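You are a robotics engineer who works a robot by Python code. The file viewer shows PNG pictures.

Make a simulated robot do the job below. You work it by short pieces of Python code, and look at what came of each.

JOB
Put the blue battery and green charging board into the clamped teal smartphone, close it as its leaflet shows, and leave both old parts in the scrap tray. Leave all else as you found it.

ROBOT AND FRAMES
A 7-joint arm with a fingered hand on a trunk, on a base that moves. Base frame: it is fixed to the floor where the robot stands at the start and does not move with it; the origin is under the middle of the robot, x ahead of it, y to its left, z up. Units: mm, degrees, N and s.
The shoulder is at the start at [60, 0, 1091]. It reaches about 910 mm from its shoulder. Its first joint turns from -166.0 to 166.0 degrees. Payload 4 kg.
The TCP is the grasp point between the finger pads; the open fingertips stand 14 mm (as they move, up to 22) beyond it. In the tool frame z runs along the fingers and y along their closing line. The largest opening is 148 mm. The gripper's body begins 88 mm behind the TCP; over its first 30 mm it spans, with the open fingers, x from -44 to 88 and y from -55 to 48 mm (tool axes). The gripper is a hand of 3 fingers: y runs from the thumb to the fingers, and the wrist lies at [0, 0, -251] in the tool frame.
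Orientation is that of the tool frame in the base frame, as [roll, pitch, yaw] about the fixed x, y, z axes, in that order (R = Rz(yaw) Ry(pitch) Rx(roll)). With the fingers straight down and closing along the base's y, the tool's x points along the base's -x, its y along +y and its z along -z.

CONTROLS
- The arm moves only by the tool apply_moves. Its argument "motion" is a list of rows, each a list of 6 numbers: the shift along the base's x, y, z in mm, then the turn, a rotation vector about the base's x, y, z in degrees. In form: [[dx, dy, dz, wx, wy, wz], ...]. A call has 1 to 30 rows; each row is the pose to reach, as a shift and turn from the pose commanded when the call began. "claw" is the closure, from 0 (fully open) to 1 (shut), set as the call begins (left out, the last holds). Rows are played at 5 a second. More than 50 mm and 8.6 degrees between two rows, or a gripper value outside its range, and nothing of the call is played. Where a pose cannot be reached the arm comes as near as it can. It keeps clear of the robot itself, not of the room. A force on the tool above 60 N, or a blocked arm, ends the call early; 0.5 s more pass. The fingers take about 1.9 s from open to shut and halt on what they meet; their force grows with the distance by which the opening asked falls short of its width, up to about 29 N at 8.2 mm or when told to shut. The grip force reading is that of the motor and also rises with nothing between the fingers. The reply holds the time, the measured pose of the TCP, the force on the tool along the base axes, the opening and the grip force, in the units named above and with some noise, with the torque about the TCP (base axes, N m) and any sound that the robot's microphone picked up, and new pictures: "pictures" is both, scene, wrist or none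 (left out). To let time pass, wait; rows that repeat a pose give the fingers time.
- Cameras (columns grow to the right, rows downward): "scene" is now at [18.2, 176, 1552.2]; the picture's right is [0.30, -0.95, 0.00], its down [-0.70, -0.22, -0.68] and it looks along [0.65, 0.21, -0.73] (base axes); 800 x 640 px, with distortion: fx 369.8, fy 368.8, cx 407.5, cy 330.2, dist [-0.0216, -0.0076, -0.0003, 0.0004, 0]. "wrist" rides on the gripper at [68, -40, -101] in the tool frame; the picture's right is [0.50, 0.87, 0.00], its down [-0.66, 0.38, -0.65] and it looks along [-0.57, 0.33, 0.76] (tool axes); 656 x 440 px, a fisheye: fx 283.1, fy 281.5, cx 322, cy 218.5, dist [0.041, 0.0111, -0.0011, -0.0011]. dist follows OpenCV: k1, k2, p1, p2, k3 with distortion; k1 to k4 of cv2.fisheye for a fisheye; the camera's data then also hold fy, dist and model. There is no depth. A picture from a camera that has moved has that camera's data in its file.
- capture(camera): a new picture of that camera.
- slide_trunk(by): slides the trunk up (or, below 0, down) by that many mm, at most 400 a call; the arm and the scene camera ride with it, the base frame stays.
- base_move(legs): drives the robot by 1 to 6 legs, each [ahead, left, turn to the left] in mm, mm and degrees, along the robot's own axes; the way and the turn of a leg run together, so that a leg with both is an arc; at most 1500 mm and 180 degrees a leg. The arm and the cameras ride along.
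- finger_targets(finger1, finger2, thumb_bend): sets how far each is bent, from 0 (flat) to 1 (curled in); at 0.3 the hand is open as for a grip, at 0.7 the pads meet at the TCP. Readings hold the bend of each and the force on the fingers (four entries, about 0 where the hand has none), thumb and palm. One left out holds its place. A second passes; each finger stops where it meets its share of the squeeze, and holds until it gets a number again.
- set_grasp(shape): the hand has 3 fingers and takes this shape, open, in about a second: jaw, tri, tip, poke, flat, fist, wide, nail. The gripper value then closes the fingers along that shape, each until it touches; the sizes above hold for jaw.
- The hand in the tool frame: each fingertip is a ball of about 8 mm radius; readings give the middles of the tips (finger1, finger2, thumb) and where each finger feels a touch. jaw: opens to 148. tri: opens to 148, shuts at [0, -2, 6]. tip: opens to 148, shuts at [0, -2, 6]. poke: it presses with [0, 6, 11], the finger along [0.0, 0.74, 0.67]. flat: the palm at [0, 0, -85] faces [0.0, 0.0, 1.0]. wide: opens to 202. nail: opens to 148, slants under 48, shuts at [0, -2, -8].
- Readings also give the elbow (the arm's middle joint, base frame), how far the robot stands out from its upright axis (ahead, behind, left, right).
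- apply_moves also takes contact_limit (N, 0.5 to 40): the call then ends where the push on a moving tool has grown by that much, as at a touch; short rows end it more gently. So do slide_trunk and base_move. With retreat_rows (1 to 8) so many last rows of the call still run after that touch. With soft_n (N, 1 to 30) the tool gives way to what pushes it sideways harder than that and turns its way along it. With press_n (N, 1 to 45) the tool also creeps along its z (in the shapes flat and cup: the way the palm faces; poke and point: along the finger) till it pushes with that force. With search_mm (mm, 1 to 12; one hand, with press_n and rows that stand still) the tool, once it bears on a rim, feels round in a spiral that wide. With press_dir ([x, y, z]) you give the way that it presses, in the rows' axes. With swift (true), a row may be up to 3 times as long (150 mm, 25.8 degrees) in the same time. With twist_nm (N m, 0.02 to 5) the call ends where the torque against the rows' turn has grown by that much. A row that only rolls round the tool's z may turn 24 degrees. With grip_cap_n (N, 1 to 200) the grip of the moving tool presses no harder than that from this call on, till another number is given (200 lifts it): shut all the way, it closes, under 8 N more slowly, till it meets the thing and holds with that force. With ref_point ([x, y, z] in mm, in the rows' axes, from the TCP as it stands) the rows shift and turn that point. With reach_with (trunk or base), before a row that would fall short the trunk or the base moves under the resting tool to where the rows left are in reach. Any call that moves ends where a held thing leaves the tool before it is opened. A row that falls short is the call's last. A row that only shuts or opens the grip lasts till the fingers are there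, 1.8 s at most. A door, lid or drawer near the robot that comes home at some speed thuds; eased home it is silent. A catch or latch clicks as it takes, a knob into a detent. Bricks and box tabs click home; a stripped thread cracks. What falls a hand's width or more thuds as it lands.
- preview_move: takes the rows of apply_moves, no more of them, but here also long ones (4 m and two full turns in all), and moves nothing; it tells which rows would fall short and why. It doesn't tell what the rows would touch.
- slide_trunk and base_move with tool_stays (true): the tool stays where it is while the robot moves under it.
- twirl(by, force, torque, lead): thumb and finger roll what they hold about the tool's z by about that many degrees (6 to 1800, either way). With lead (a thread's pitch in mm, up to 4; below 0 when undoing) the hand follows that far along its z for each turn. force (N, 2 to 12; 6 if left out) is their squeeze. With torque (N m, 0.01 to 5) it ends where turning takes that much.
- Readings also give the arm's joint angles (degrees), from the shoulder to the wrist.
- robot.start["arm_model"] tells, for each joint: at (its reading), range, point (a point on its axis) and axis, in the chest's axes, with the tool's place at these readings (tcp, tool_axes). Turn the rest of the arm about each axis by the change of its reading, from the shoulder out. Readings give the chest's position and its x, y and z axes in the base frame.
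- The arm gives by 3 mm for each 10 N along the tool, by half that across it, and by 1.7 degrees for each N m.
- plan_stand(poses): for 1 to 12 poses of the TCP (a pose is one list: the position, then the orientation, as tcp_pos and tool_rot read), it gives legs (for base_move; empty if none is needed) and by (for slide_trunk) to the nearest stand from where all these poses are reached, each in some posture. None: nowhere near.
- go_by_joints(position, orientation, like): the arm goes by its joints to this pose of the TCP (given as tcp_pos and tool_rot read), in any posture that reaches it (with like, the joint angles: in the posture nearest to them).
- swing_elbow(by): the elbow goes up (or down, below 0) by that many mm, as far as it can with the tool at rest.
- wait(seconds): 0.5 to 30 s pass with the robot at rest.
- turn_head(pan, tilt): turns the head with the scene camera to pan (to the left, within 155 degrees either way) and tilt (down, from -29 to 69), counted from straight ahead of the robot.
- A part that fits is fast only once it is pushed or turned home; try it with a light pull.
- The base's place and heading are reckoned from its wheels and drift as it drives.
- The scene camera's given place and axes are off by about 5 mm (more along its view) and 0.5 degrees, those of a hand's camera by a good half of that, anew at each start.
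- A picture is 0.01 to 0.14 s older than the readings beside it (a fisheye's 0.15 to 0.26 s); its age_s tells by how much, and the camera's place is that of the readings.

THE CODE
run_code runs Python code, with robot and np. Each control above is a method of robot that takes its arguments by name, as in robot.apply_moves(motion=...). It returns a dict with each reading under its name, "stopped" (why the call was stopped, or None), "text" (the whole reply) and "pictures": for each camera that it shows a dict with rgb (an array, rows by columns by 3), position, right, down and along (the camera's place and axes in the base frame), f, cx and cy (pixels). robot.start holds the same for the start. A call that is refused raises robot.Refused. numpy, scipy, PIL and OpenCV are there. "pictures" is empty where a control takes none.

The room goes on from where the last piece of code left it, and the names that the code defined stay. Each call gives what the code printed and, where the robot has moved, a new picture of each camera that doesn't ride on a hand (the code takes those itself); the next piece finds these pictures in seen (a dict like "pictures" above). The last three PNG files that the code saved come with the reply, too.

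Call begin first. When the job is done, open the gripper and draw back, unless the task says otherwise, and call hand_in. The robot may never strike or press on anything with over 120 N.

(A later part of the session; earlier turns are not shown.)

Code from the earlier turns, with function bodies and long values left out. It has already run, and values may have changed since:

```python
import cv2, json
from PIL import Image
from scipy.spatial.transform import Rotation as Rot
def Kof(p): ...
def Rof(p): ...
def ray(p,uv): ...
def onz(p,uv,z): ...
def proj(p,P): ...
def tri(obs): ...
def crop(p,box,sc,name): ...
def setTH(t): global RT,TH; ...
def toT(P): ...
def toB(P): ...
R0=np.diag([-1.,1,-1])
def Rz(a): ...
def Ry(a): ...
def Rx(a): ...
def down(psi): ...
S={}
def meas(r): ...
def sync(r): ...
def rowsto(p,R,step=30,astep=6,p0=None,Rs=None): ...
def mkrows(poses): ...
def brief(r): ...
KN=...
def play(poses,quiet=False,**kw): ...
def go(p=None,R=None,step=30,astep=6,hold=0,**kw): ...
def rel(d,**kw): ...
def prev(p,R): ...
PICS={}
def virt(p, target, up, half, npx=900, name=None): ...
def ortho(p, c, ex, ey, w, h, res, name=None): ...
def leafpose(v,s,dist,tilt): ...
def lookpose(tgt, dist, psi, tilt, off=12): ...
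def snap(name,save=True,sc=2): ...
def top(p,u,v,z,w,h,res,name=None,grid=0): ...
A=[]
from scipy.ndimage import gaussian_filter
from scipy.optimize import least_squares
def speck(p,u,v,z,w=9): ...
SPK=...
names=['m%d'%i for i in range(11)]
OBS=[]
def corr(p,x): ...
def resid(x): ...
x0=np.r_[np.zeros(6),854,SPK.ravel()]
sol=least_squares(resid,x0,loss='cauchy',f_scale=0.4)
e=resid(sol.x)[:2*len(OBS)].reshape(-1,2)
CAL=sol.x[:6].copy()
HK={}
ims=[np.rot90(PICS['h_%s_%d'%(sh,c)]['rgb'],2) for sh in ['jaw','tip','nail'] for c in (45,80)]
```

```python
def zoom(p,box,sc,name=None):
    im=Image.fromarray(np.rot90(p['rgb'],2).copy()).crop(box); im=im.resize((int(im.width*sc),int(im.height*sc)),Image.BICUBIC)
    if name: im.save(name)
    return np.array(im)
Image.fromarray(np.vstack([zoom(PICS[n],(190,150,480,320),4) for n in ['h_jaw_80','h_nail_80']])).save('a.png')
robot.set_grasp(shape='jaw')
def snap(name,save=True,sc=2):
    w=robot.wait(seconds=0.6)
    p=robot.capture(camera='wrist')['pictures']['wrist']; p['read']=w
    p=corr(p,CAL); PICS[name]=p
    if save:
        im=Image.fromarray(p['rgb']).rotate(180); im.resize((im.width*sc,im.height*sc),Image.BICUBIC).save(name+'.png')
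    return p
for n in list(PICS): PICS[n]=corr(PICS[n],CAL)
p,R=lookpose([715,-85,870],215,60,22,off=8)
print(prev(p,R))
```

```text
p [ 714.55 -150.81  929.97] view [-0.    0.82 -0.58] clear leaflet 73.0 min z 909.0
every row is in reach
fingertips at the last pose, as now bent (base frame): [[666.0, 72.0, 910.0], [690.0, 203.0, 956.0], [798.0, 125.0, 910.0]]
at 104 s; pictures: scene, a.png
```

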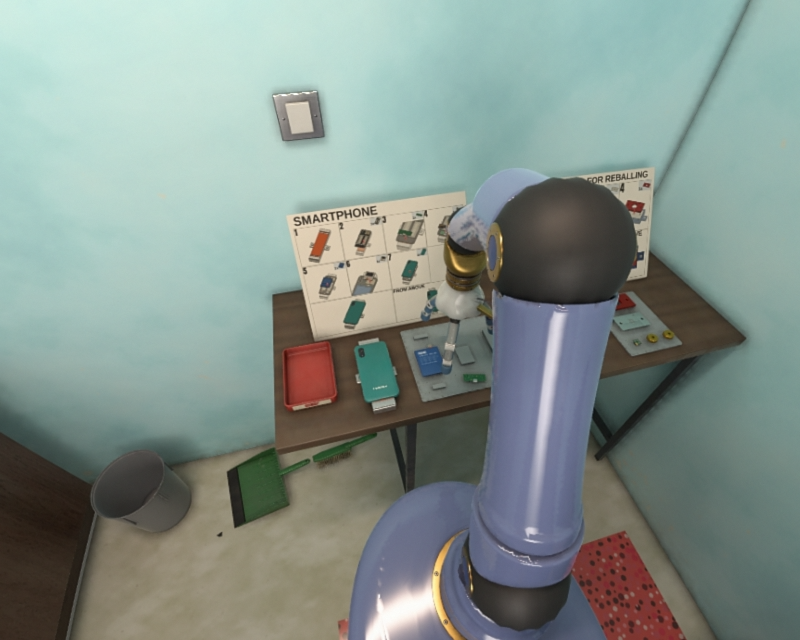

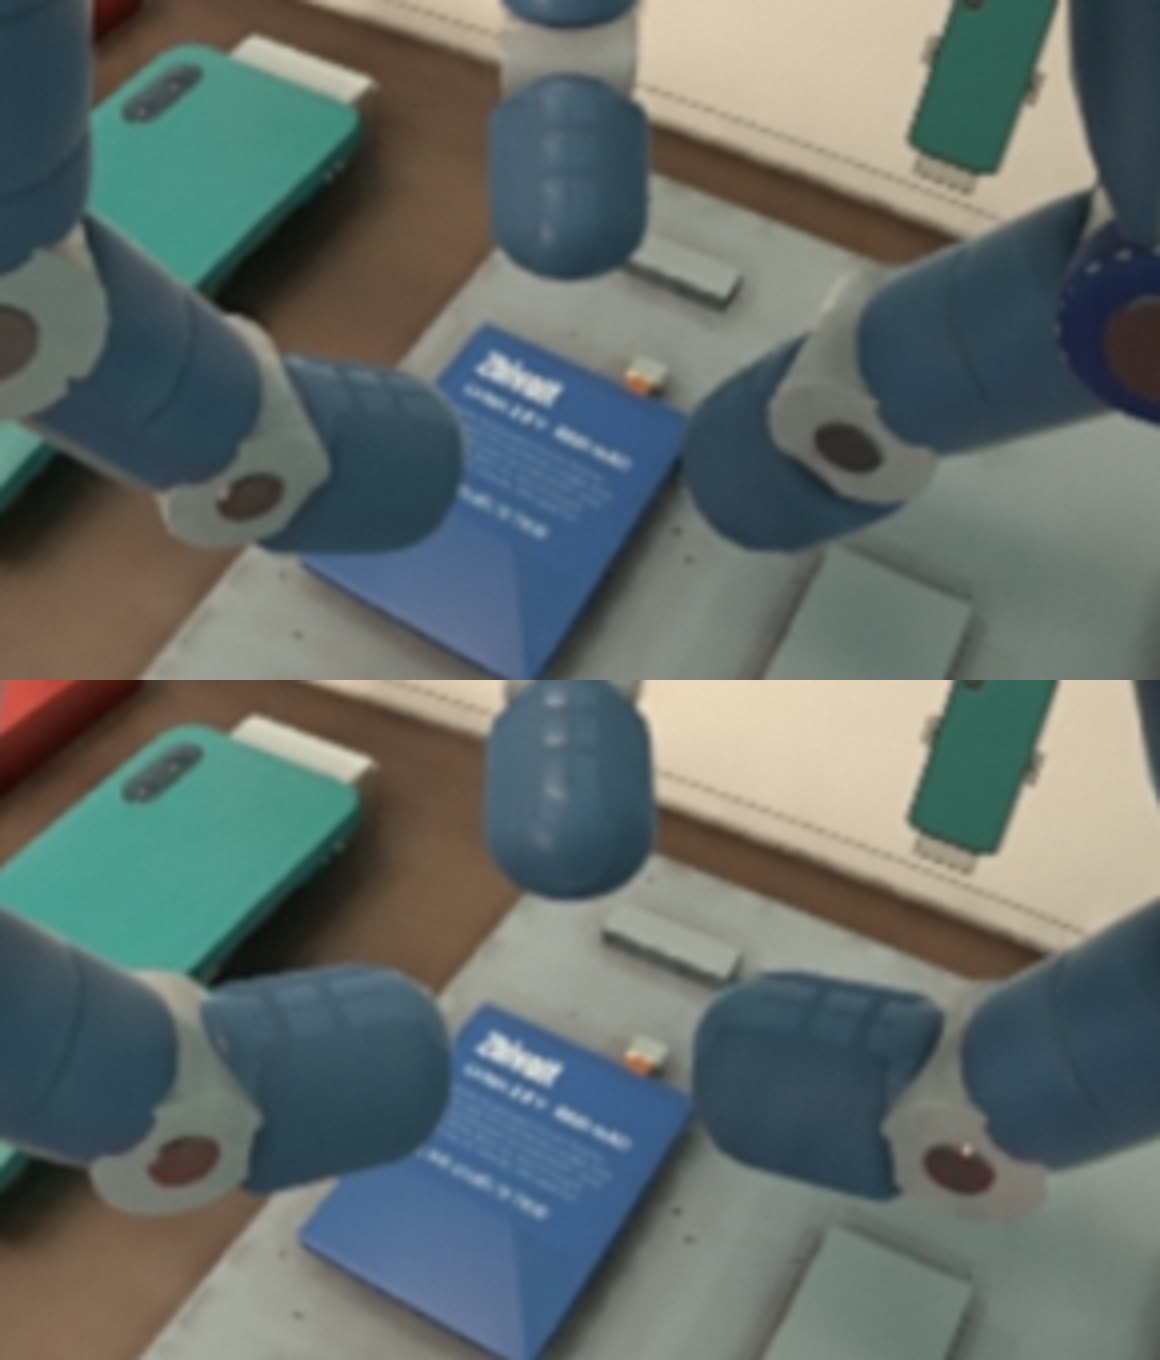

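```python
p,R=lookpose([715,-85,872],210,60,35,off=8)
print(prev(p,R))
go(p+[0,0,40],R,quiet=True); r=go(p,R); print(r['joint angles'])
pp=snap('s0')
ortho(pp,[720,-88,870],[1,0,0],[0,0,1],220,70,6,'a.png');
```

```text
p [ 714.55 -157.96  913.75] view [-0.    0.93 -0.38] clear leaflet 63.0 min z 885.0
every row is in reach
fingertips at the last pose, as now bent (base frame): [[667.0, 70.0, 887.0], [695.0, 190.0, 956.0], [798.0, 123.0, 886.0]]
t 107.9 p [ 715.   -159.11  915.1 ] rpy [ 19.4 -29.5  54.7] F [ 0.28 -0.11  0.2 ] gap 147.4 grip 0.0 ff [0.0, 0.1, 0.1, 0.0, 0.0, 0.1] | stop: None
    ["joints allow a turn about the tool's z of: [360.0, -50.0]"]
[54.9, 46.1, 44.9, 101.6, 3.2, 53.2, -168.3]
at 108 s; pictures: scene, s0.png, a.png
```

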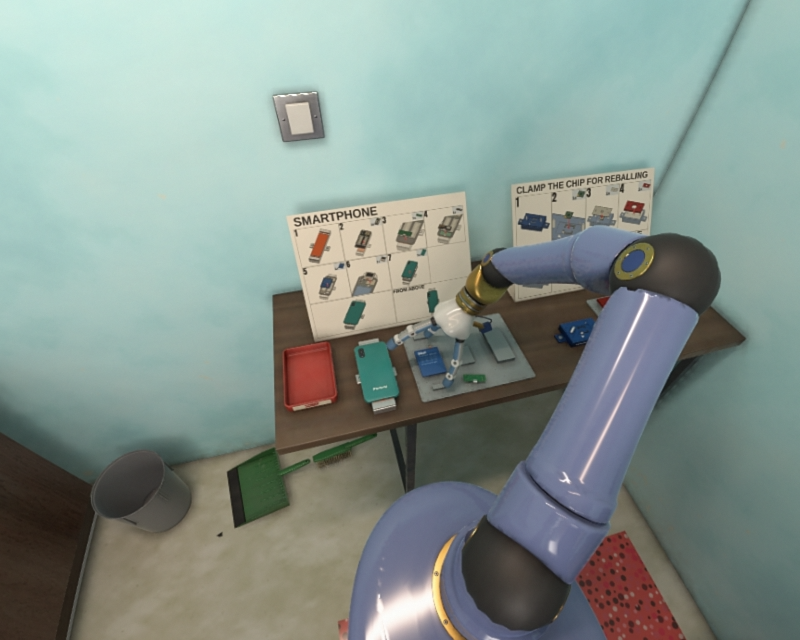

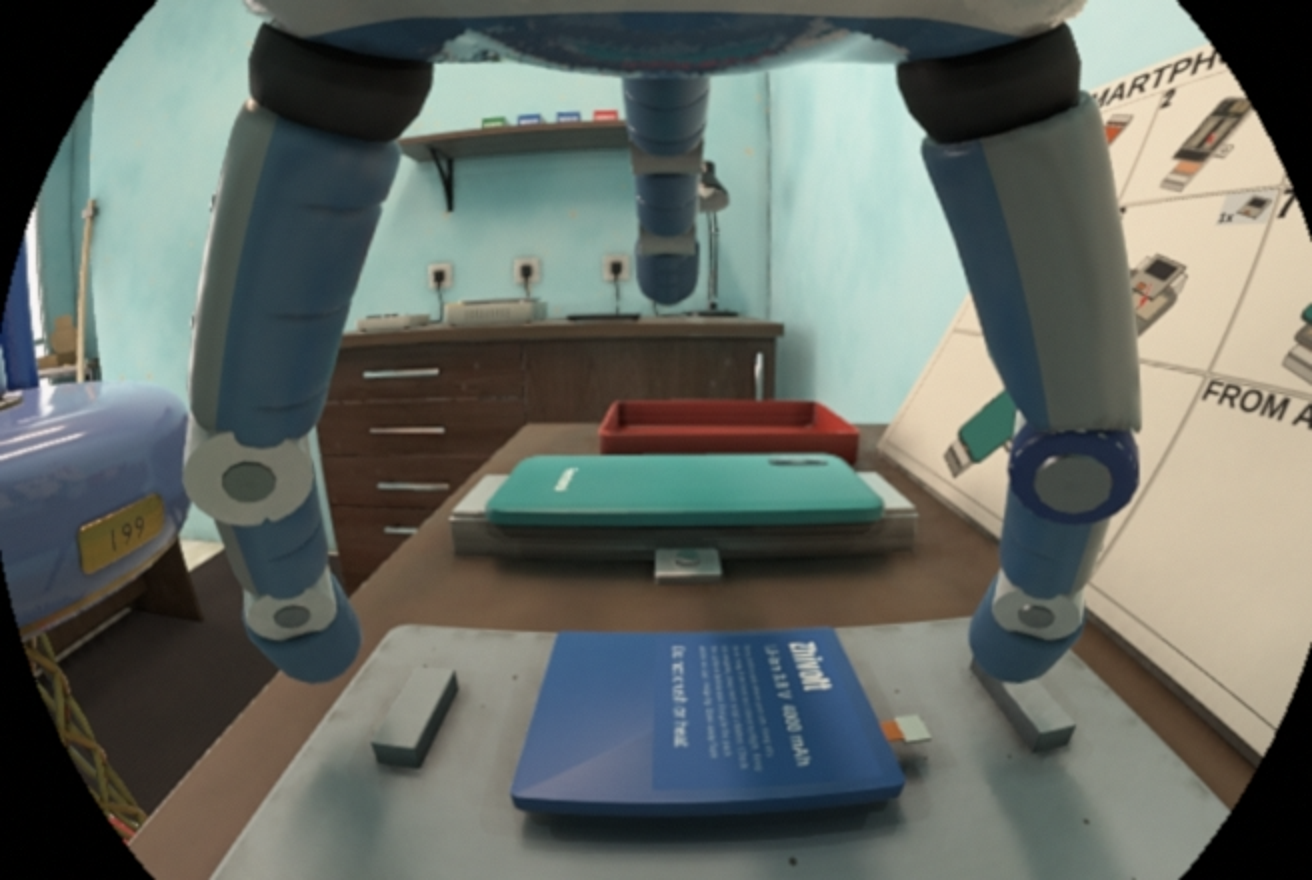

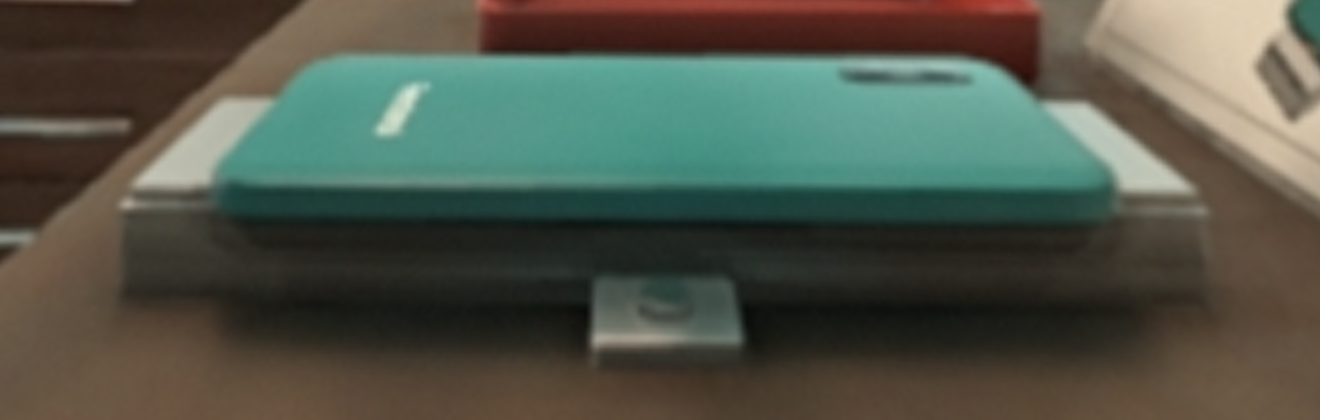

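```python
go(S['p']+[0,0,50],quiet=True)
for nm,p,psi in [('a1',[715,-50,925],0),('a2',[715,-50,925],-90),('a3',[720,-50,925],-180)]:
    r=go(p,down(psi),quiet=True); pp=snap(nm,save=False); print(nm,r['joint angles'],r['stopped'],meas(pp['read'])[0])
def sweep(names,u,v,w,h,zs,res=3):
    sc=[]
    for z in zs:
        G=[]
        for n in names:
            g=ortho(PICS[n],[u,v,z],[0,-1,0],[1,0,0],w,h,res).astype(float).mean(2)
            g=gaussian_filter(g,1.5)-gaussian_filter(g,8); g-=g.mean(); G.append(g.ravel()/np.linalg.norm(g))
        G=np.array(G); C=G@G.T; sc.append((C.sum()-len(G))/(len(G)**2-len(G)))
    i=int(np.argmax(sc)); return zs[i],round(sc[i],2)
print('logo',sweep(['a0','a1','a2','a3'],671,-50,40,14,np.arange(865,885,.25)))
print('batt',sweep(['m0','m1','m2','m3','m4','m6','m7','m8','m9'],735,-178,50,40,np.arange(855,875,.25)))
print('board',sweep(['m0','m1','m2','m3','m4'],655,-264,36,12,np.arange(853,870,.25)))
ims=[top(PICS[n],722,-50,875,110,200,5,None,20) for n in ['a1','a2','a3']]
Image.fromarray(np.hstack(ims)).save('a.png')
```

```text
a1 [10.0, 29.5, 24.3, 106.0, -16.0, 48.1, -66.6] None [715.05 -50.4  926.2 ]
a2 [-6.1, 27.7, 3.7, 105.9, -1.9, 46.6, 11.9] None [715.55 -49.2  925.1 ]
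a3 [-22.7, 29.0, -17.1, 105.3, 11.2, 47.1, 91.0] None [720.12 -50.43 925.1 ]
logo (np.float64(876.25), np.float64(0.74))
batt (np.float64(865.0), np.float64(0.83))
board (np.float64(861.25), np.float64(0.73))
at 121 s; pictures: scene, a.png
```

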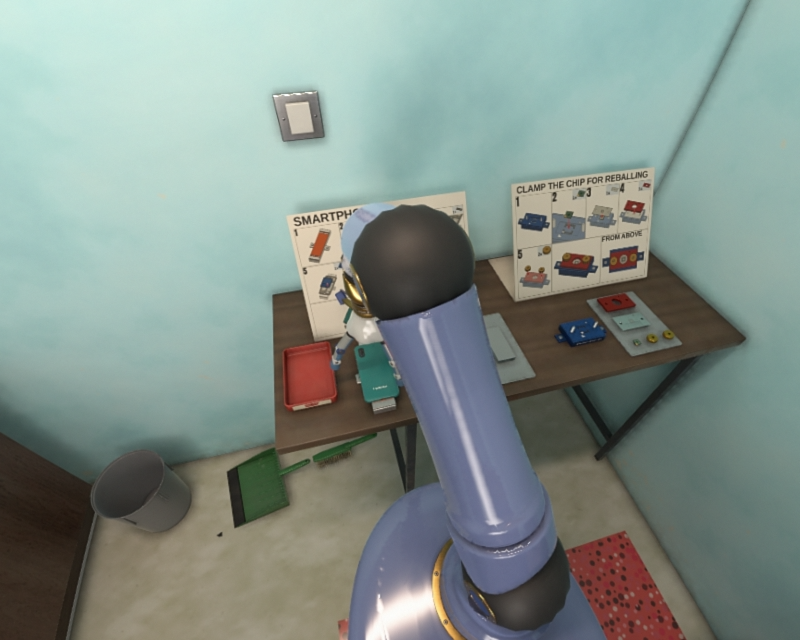

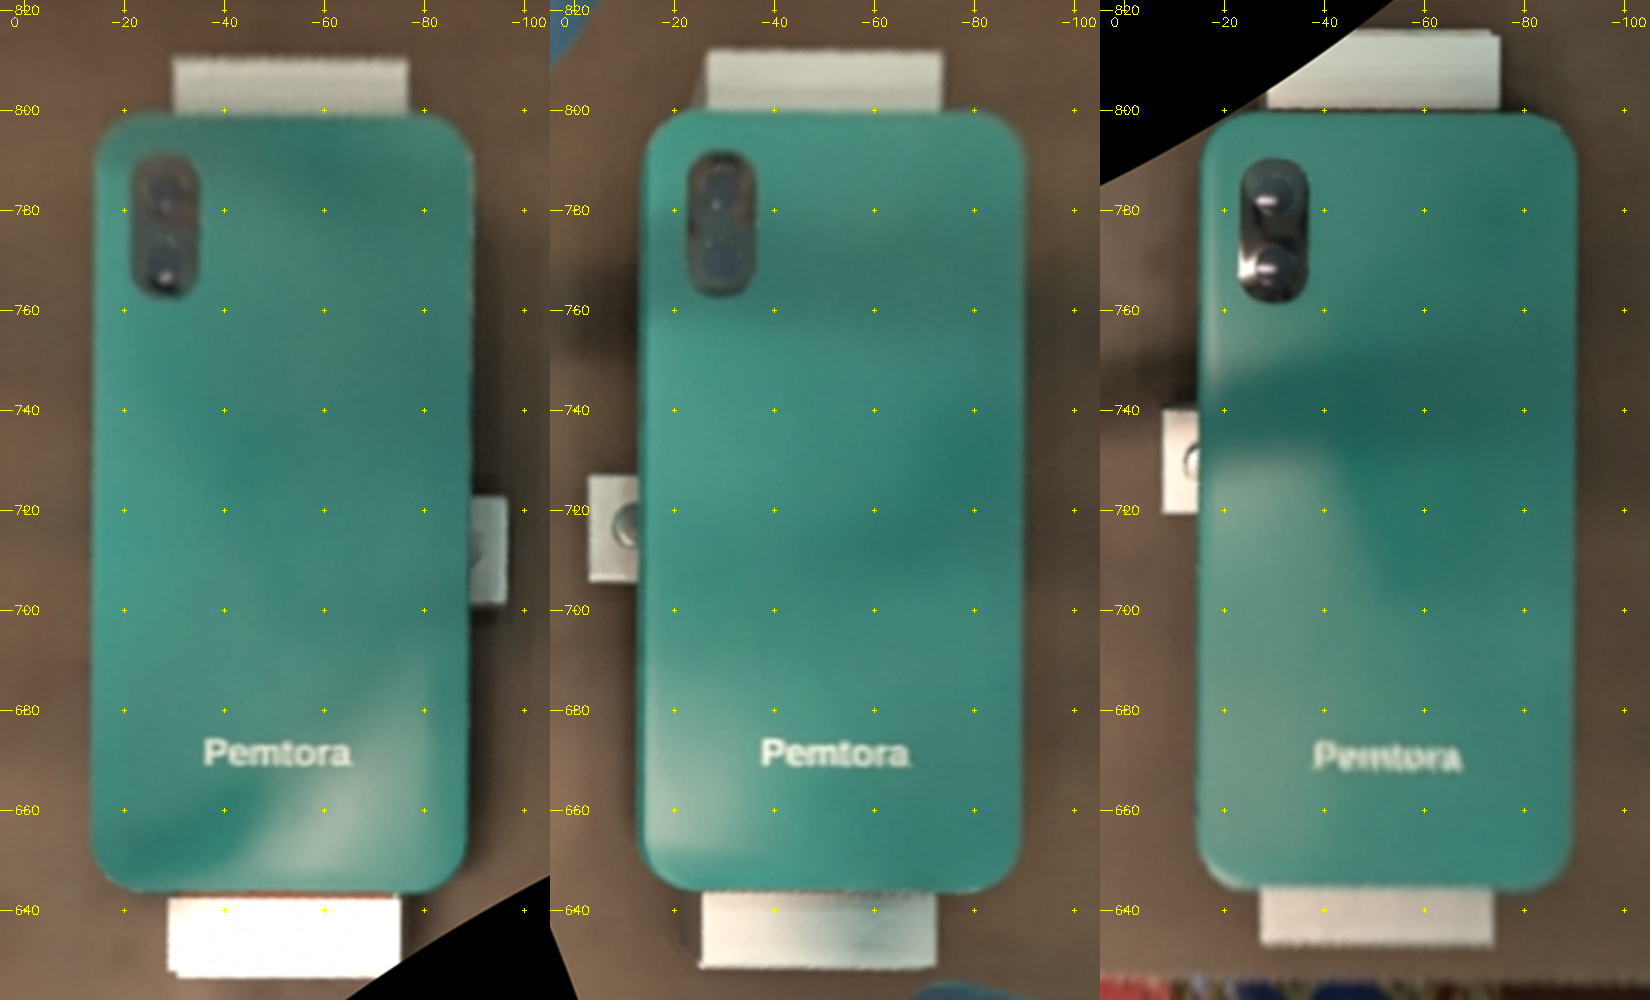

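```python
ims=[top(PICS[n],730,-300,zz,200,200,3,None,20) for zz in (859.5,863) for n in ['m1','m9','m4']]
Image.fromarray(np.vstack([np.hstack(ims[:3]),np.hstack(ims[3:])])).save('a.png')
ortho(PICS['s0'],[720,-89,870],[1,0,0],[0,0,1],200,50,7,None)
def side(p,u,v,z,w,h,res,name=None,axis='u',grid=10):
    ex=[1,0,0] if axis=='u' else [0,-1,0]
    im=ortho(p,[u,v,z],ex,[0,0,1],w,h,res).copy()
    for zz in np.arange(np.ceil((z-h/2)/5)*5,z+h/2,5):
        y=int(round((z+h/2-zz)*res-.5)); cv2.line(im,(0,y),(14,y),(255,255,0),1); cv2.putText(im,'%d'%zz,(16,y+4),0,0.42,(255,255,0),1)
        for x in range(100,im.shape[1],100): cv2.drawMarker(im,(x,y),(255,255,0),0,5,1)
    if name: Image.fromarray(im).save(name)
    return im
Image.fromarray(np.vstack([side(PICS['s0'],720,-89,868,200,40,7),side(PICS['s0'],720,-207.5,860,200,30,7)])).save('b.png')
```

```text
at 121 s; pictures: a.png, b.png
```

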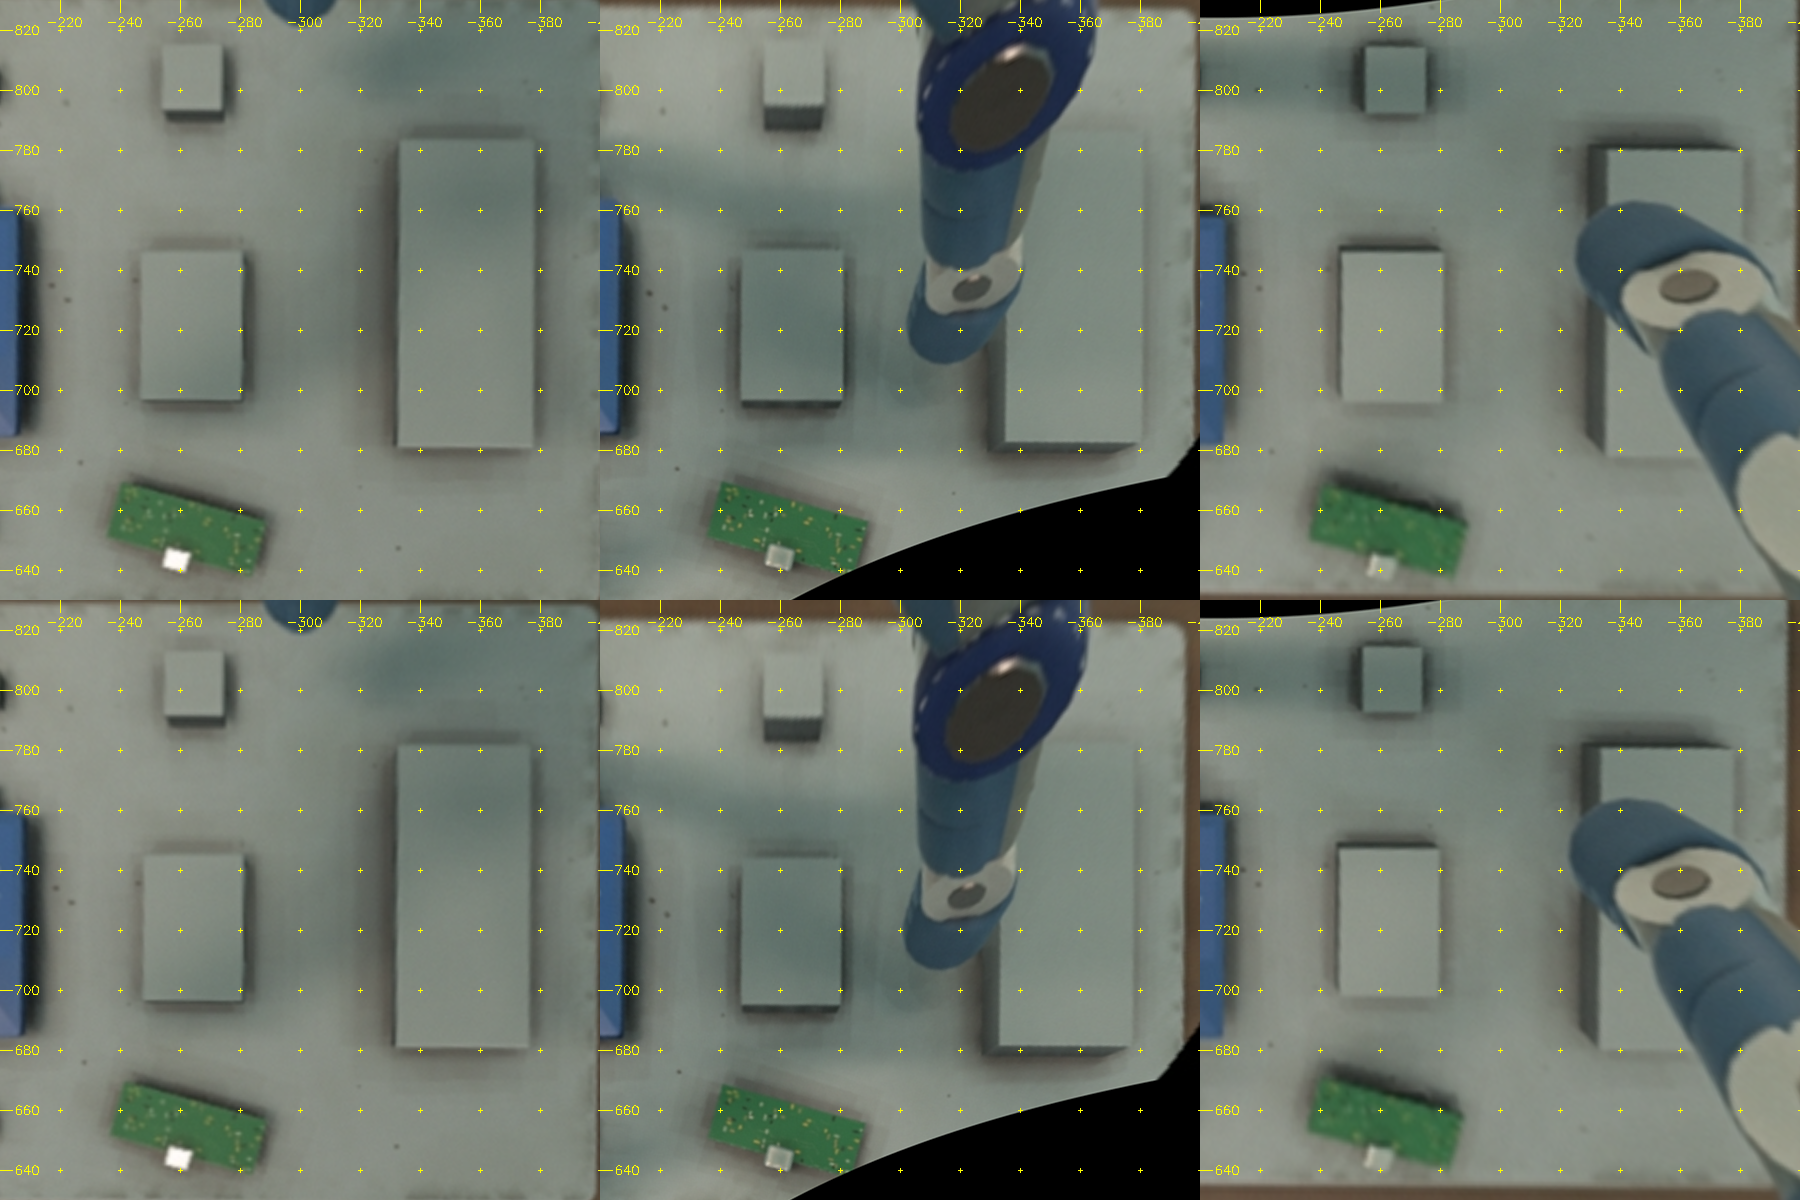

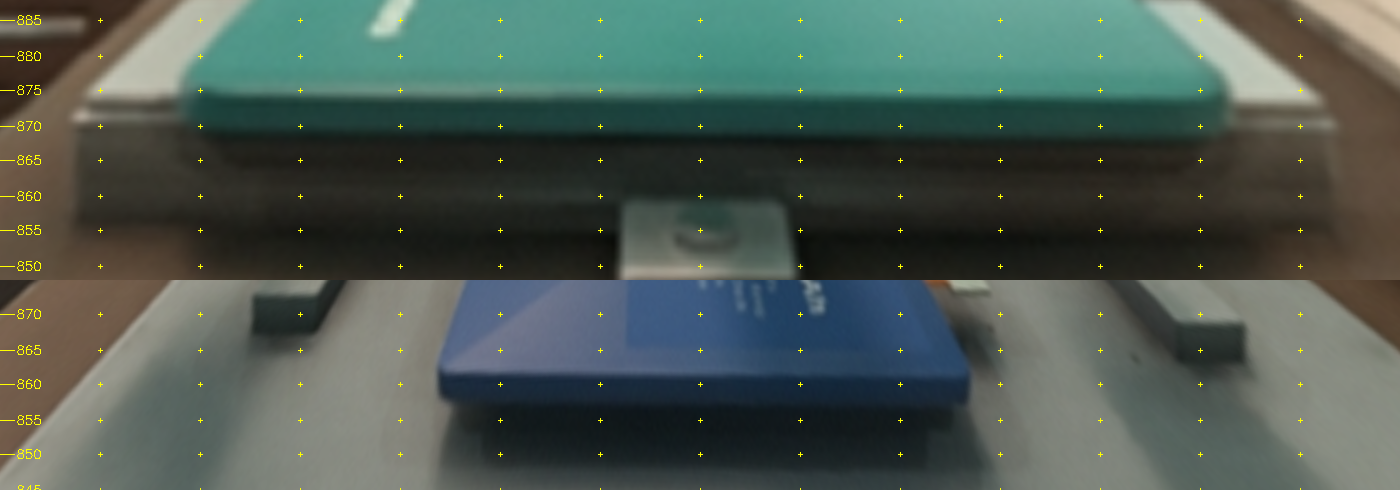

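```python
def claw_for_r(r): return (82-r)/74.
def fine(p,R=None,n=3,tol=0.25,quiet=False,**kw):
    p=np.array(p,float); R=S.get('Rt',S['R']) if R is None else R; S['Rt']=R
    r=go(p,R,quiet=True,hold=1,**kw)
    for i in range(n):
        if r['stopped']: break
        pm,Rm=meas(r); e=p-pm; w=Rot.from_matrix(R@Rm.T).as_rotvec(degrees=True)
        if np.abs(e).max()<tol and np.abs(w).max()<0.2: break
        r=go(S['p']+np.clip(e,-3,3),Rot.from_rotvec(np.clip(w,-1,1),degrees=True).as_matrix()@S['R'],quiet=True,hold=1,**{k:v for k,v in kw.items() if k=='contact_limit'})
    if not quiet: brief(r)
    return r
def tips(r=None):
    r=S['r'] if r is None else r
    p,R=meas(r); return p+np.array(r['fingertips'])@R.T
PH=-0.3
go([722,-36.7,930],down(-90),quiet=True)
r=go([722,-36.7,905],down(PH),claw=claw_for_r(72))
r=fine([722,-36.7,895],down(PH))
r=fine([722,-36.7,877],down(PH),contact_limit=4,step=6)
print(tips())
snap('g0');
```

```text
t 127.5 p [722.7  -38.08 907.  ] rpy [-0.1  0.2 -0.2] F [-0.63  0.04  0.2 ] gap 126.8 grip 0.0 ff [0.1, 0.1, 0.0, 0.1, 0.1, 0.0] | stop: None
    ["joints allow a turn about the tool's z of: [300.0, -140.0]"]
t 129.8 p [722.29 -36.18 894.7 ] rpy [ 0.  -0.2 -0.2] F [-0.61  0.36  0.3 ] gap 126.8 grip 0.0 ff [0.0, 0.0, 0.0, 0.1, 0.0, 0.0] | stop: None
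    ["joints allow a turn about the tool's z of: [300.0, -140.0]"]
t 132.9 p [722.65 -35.57 876.9 ] rpy [ 0.   0.3 -0.3] F [-0.48  0.41  0.  ] gap 126.8 grip 0.1 ff [0.1, 0.1, 0.0, 0.0, 0.0, 0.0] | stop: None
    ["joints allow a turn about the tool's z of: [300.0, -140.0]"]
[[ 660.21    0.75  870.83]
 [ 784.4     0.7   870.18]
 [ 721.74 -108.07  872.1 ]]
at 134 s; pictures: scene, g0.png
```

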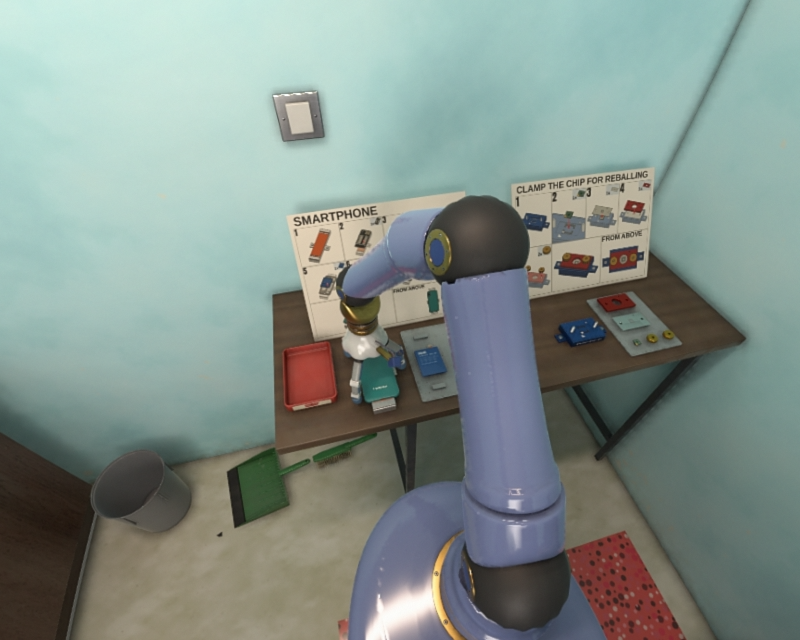

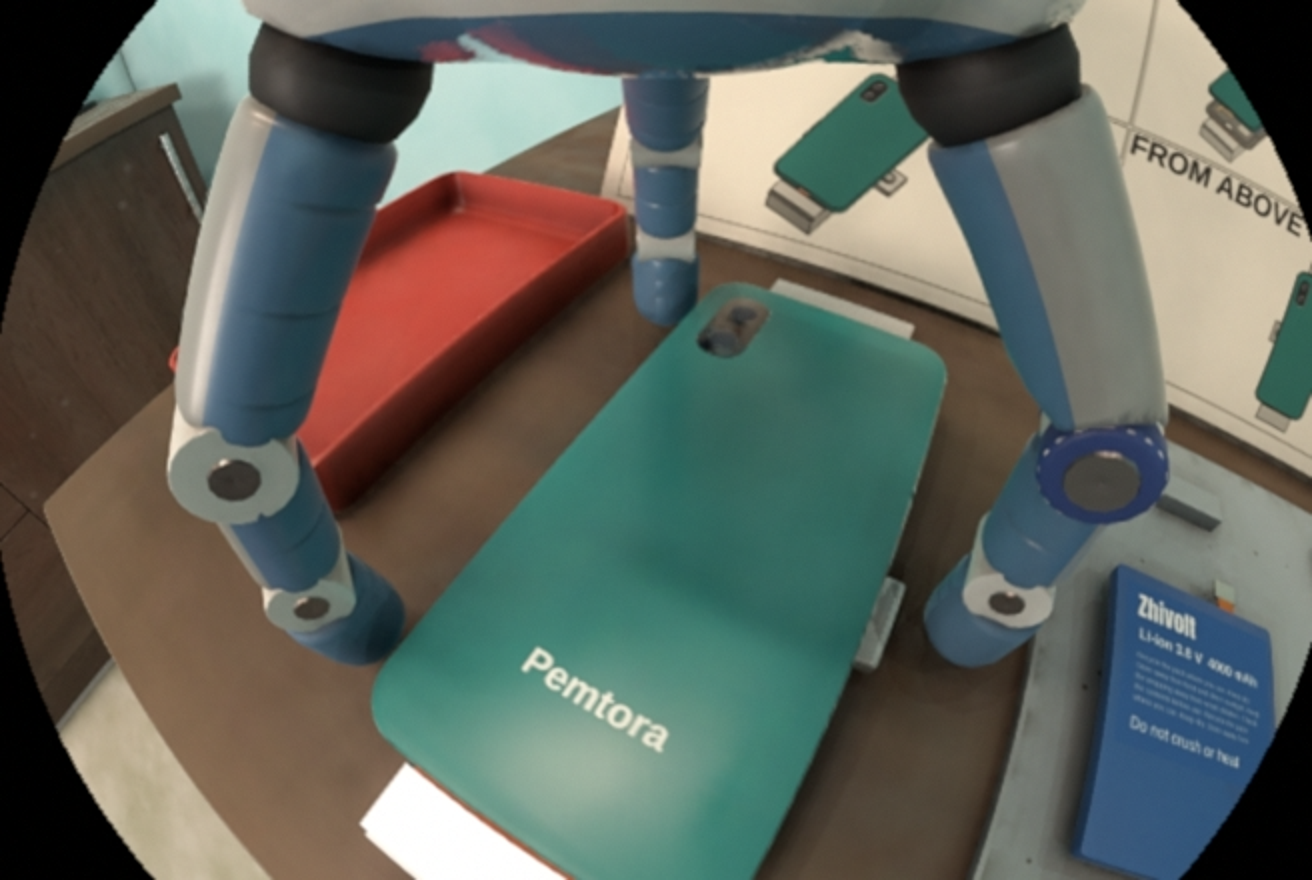

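```python
print(S['p'])
r=go(claw=1,grip_cap_n=14,hold=6)
print(r['fingertips'],r['bend'],r['wrist_torque']); print(tips())
snap('g1');
```

```text
[722.3  -35.92 875.2 ]
t 136.3 p [721.95 -37.02 875.8 ] rpy [-0.1  0.5 -0.2] F [ 0.78  2.17 -0.2 ] gap 86.0 grip 14.1 ff [8.8, 9.9, 0.0, 0.0, 15.8, 0.1] | stop: None
    ['mean force: [-0.01, 1.51, 0.02]', 'touch: [[38.0, 22.5, 3.6], [-36.0, 24.6, 3.9], [0.4, -52.7, 4.1]]', "joints allow a turn about the tool's z of: [300.0, -140.0]"]
[[38.3, 27.7, 6.5], [-35.8, 28.4, 5.3], [-0.2, -57.9, 5.8]] [0.49, 0.5, 0.45] [-0.12, -0.03, 0.05]
[[683.69  -9.19 869.59]
 [757.8   -8.75 870.14]
 [721.9  -94.93 870.1 ]]
at 137 s; pictures: scene, g1.png
```

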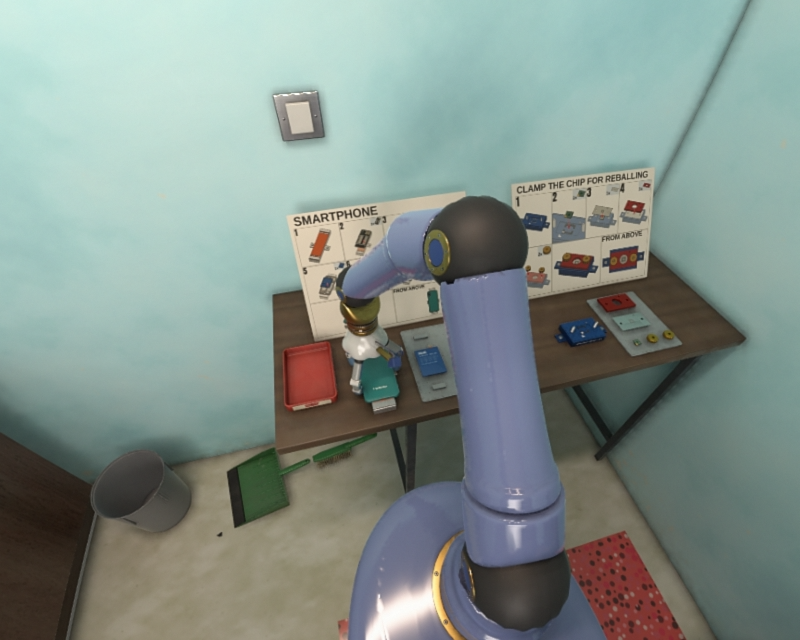

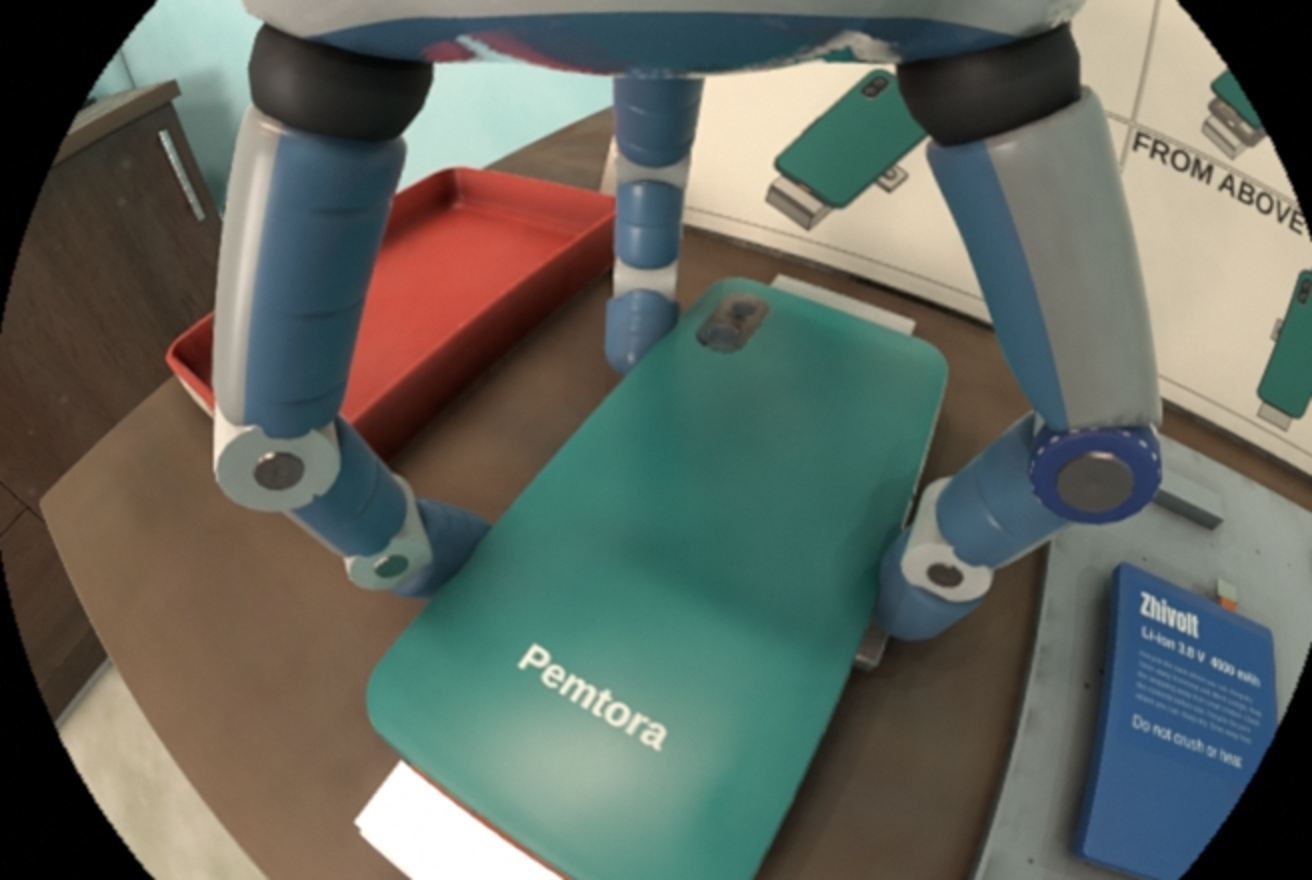

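```python
def brief(r):
    p,R=meas(r); e=Rot.from_matrix(R@R0.T).as_euler('xyz',degrees=True)
    F=toT(r.get('mean force',r['contact_force']))
    print('t',r['time_s'],'p',p.round(1),'rpy',e.round(1),'F',F.round(1),'gap',r['finger_gap'],'grip',r['grip_force'],'ff',r['finger forces'],'| stop:',r['stopped'])
    ex=[l for l in r['text'].split('\n') if l.split(':')[0] not in KN]
    if ex: print('   ',ex)
KN|={'mean force',"joints allow a turn about the tool's z of"}
COVER_GRIP=meas(S['r'])
for i in range(6):
    r=rel([0,0,1.5],hold=3)
    if r['stopped'] or toT(r['contact_force'])[2]<-18: break
snap('g2');
```

```text
t 137.8 p [722.  -36.9 876.3] rpy [-0.   0.5 -0.2] F [ 0.4  3.1 -2.2] gap 85.6 grip 13.8 ff [9.2, 10.1, 0.0, 0.0, 15.7, 0.1] | stop: None
    ['touch: [[38.3, 22.5, 5.4], [-35.5, 24.3, 3.8], [0.3, -51.6, 5.5]]']
t 138.7 p [724.3 -36.7 876.3] rpy [-0.   0.5 -0.3] F [-0.2  1.  -3.1] gap 85.5 grip 14.4 ff [8.6, 9.8, 0.1, 0.0, 16.6, 0.0] | stop: None
    ['touch: [[36.9, 23.2, 4.4], [-34.7, 23.0, 4.7], [0.7, -52.1, 4.9]]']
t 139.6 p [722.3 -36.7 876.5] rpy [ 0.   0.4 -0.2] F [-0.5  2.  -4.1] gap 84.5 grip 14.3 ff [8.7, 9.7, 0.0, 0.1, 16.0, 0.0] | stop: None
    ['touch: [[36.2, 23.9, 5.5], [-33.7, 22.8, 4.4], [-0.2, -53.2, 7.1]]']
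t 140.7 p [721.6 -36.6 878.3] rpy [ 0.1  0.4 -0.1] F [ 1.   2.6 -7.4] gap 84.2 grip 14.4 ff [9.1, 9.9, 0.1, 0.1, 16.4, 0.0] | stop: None
    ['touch: [[35.8, 22.4, 5.8], [-33.8, 23.2, 5.4], [0.3, -52.7, 5.8]]']
t 141.6 p [721.7 -36.9 877.8] rpy [ 0.1  0.4 -0.1] F [  0.5   2.6 -10.2] gap 84.2 grip 13.7 ff [9.6, 10.8, 0.1, 0.0, 17.1, 0.0] | stop: None
    ['touch: [[35.9, 23.7, 6.0], [-34.3, 22.7, 5.3], [0.3, -52.9, 6.1]]']
t 142.7 p [721.2 -36.3 885.4] rpy [ 0.1  0.2 -0.1] F [-0.2  0.3  0.2] gap 83.7 grip 13.9 ff [9.0, 9.7, 0.1, 0.0, 18.8, 0.1] | stop: None
    ['touch: [[35.7, 20.9, 5.1], [-32.9, 20.9, 5.2], [-0.2, -54.5, 4.8]]', 'heard: pop']
at 143 s; pictures: scene, g2.png
```

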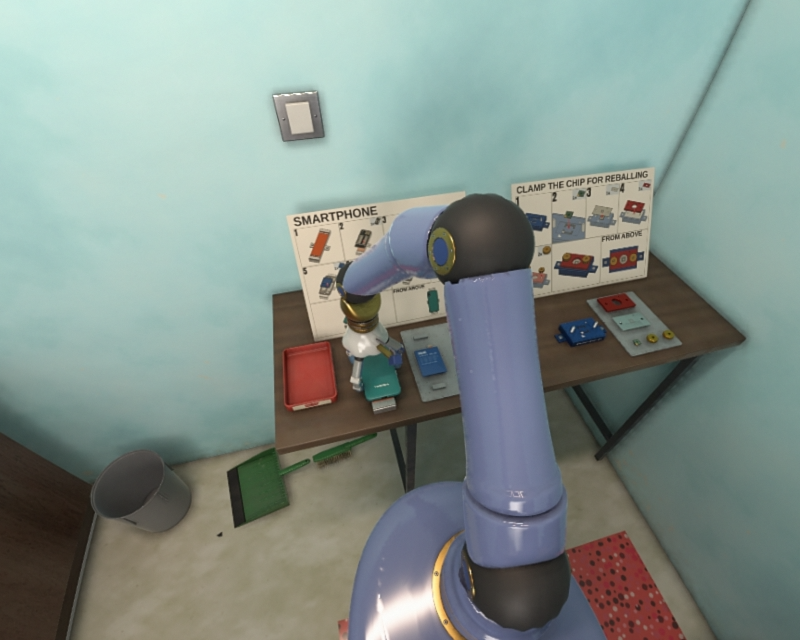

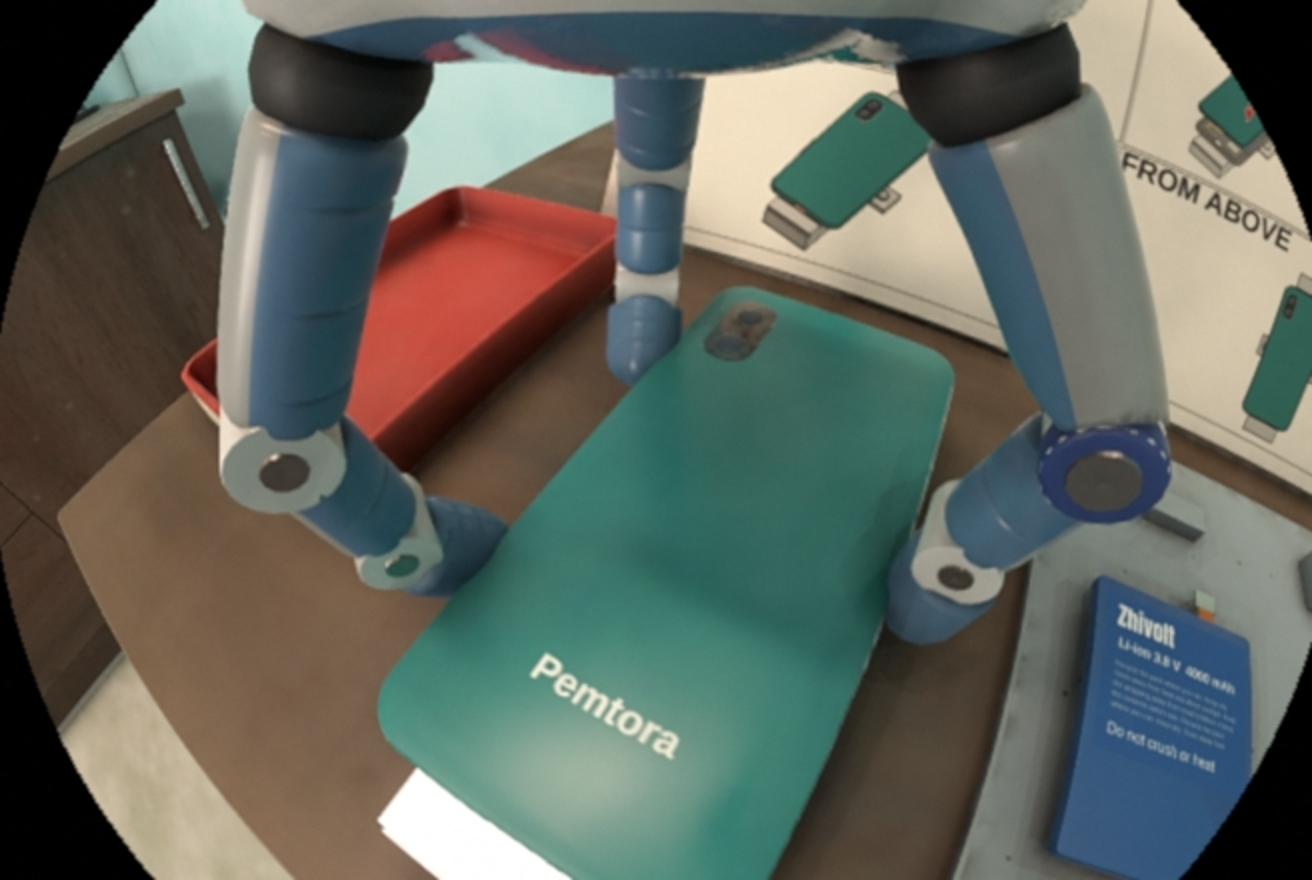

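```python
r=rel([0,0,35],step=8)
r=go([731.5,-337.2,915],down(PH),step=20)
r=go([731.5,-337.2,880],down(PH),step=10)
snap('c0')
r=go([731.5,-337.2,864],down(PH),step=1.5,contact_limit=2.5)
snap('c1');
```

```text
t 144.8 p [721.6 -35.7 919.1] rpy [ 0.1  0.2 -0.1] F [ 0.2  0.2 -0.2] gap 83.7 grip 13.9 ff [9.3, 10.1, 0.0, 0.0, 19.4, 0.0] | stop: None
    ['touch: [[35.8, 19.6, 4.6], [-33.6, 20.7, 5.1], [-0.2, -55.0, 4.6]]']
t 148.6 p [ 729.6 -337.5  915.3] rpy [ 0.1  0.2 -0.1] F [ 0.1 -1.1  0.6] gap 83.6 grip 13.9 ff [9.3, 10.0, 0.0, 0.1, 19.3, 0.0] | stop: None
    ['touch: [[36.1, 18.8, 4.6], [-34.0, 18.7, 5.3], [-0.2, -56.0, 4.6]]']
t 149.9 p [ 730.8 -336.4  880.9] rpy [ 0.1  0.2 -0.1] F [-0.9  0.2 -0.6] gap 83.6 grip 13.9 ff [9.2, 10.0, 0.0, 0.1, 19.1, 0.0] | stop: None
    ['touch: [[36.4, 18.7, 4.8], [-34.2, 18.3, 4.6], [0.3, -56.0, 4.8]]']
t 153.1 p [ 731.3 -337.2  869.3] rpy [ 0.2  0.2 -0.1] F [-0.1 -0.3  1.5] gap 82.9 grip 14.8 ff [9.7, 11.0, 0.0, 0.0, 19.2, 0.1] | stop: stopped in row 11: the force on the tool changed by as much as was asked; the commanded pose now lies on the row's line, as far along as the tool got
    ['touch: [[37.7, 18.7, 6.7], [-34.3, 19.0, 6.1], [0.2, -56.7, 4.9]]', "stopped in row 11: the force on the tool changed by as much as was asked; the commanded pose now lies on the row's line, as far along as the tool got"]
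at 154 s; pictures: scene, c0.png, c1.png
```

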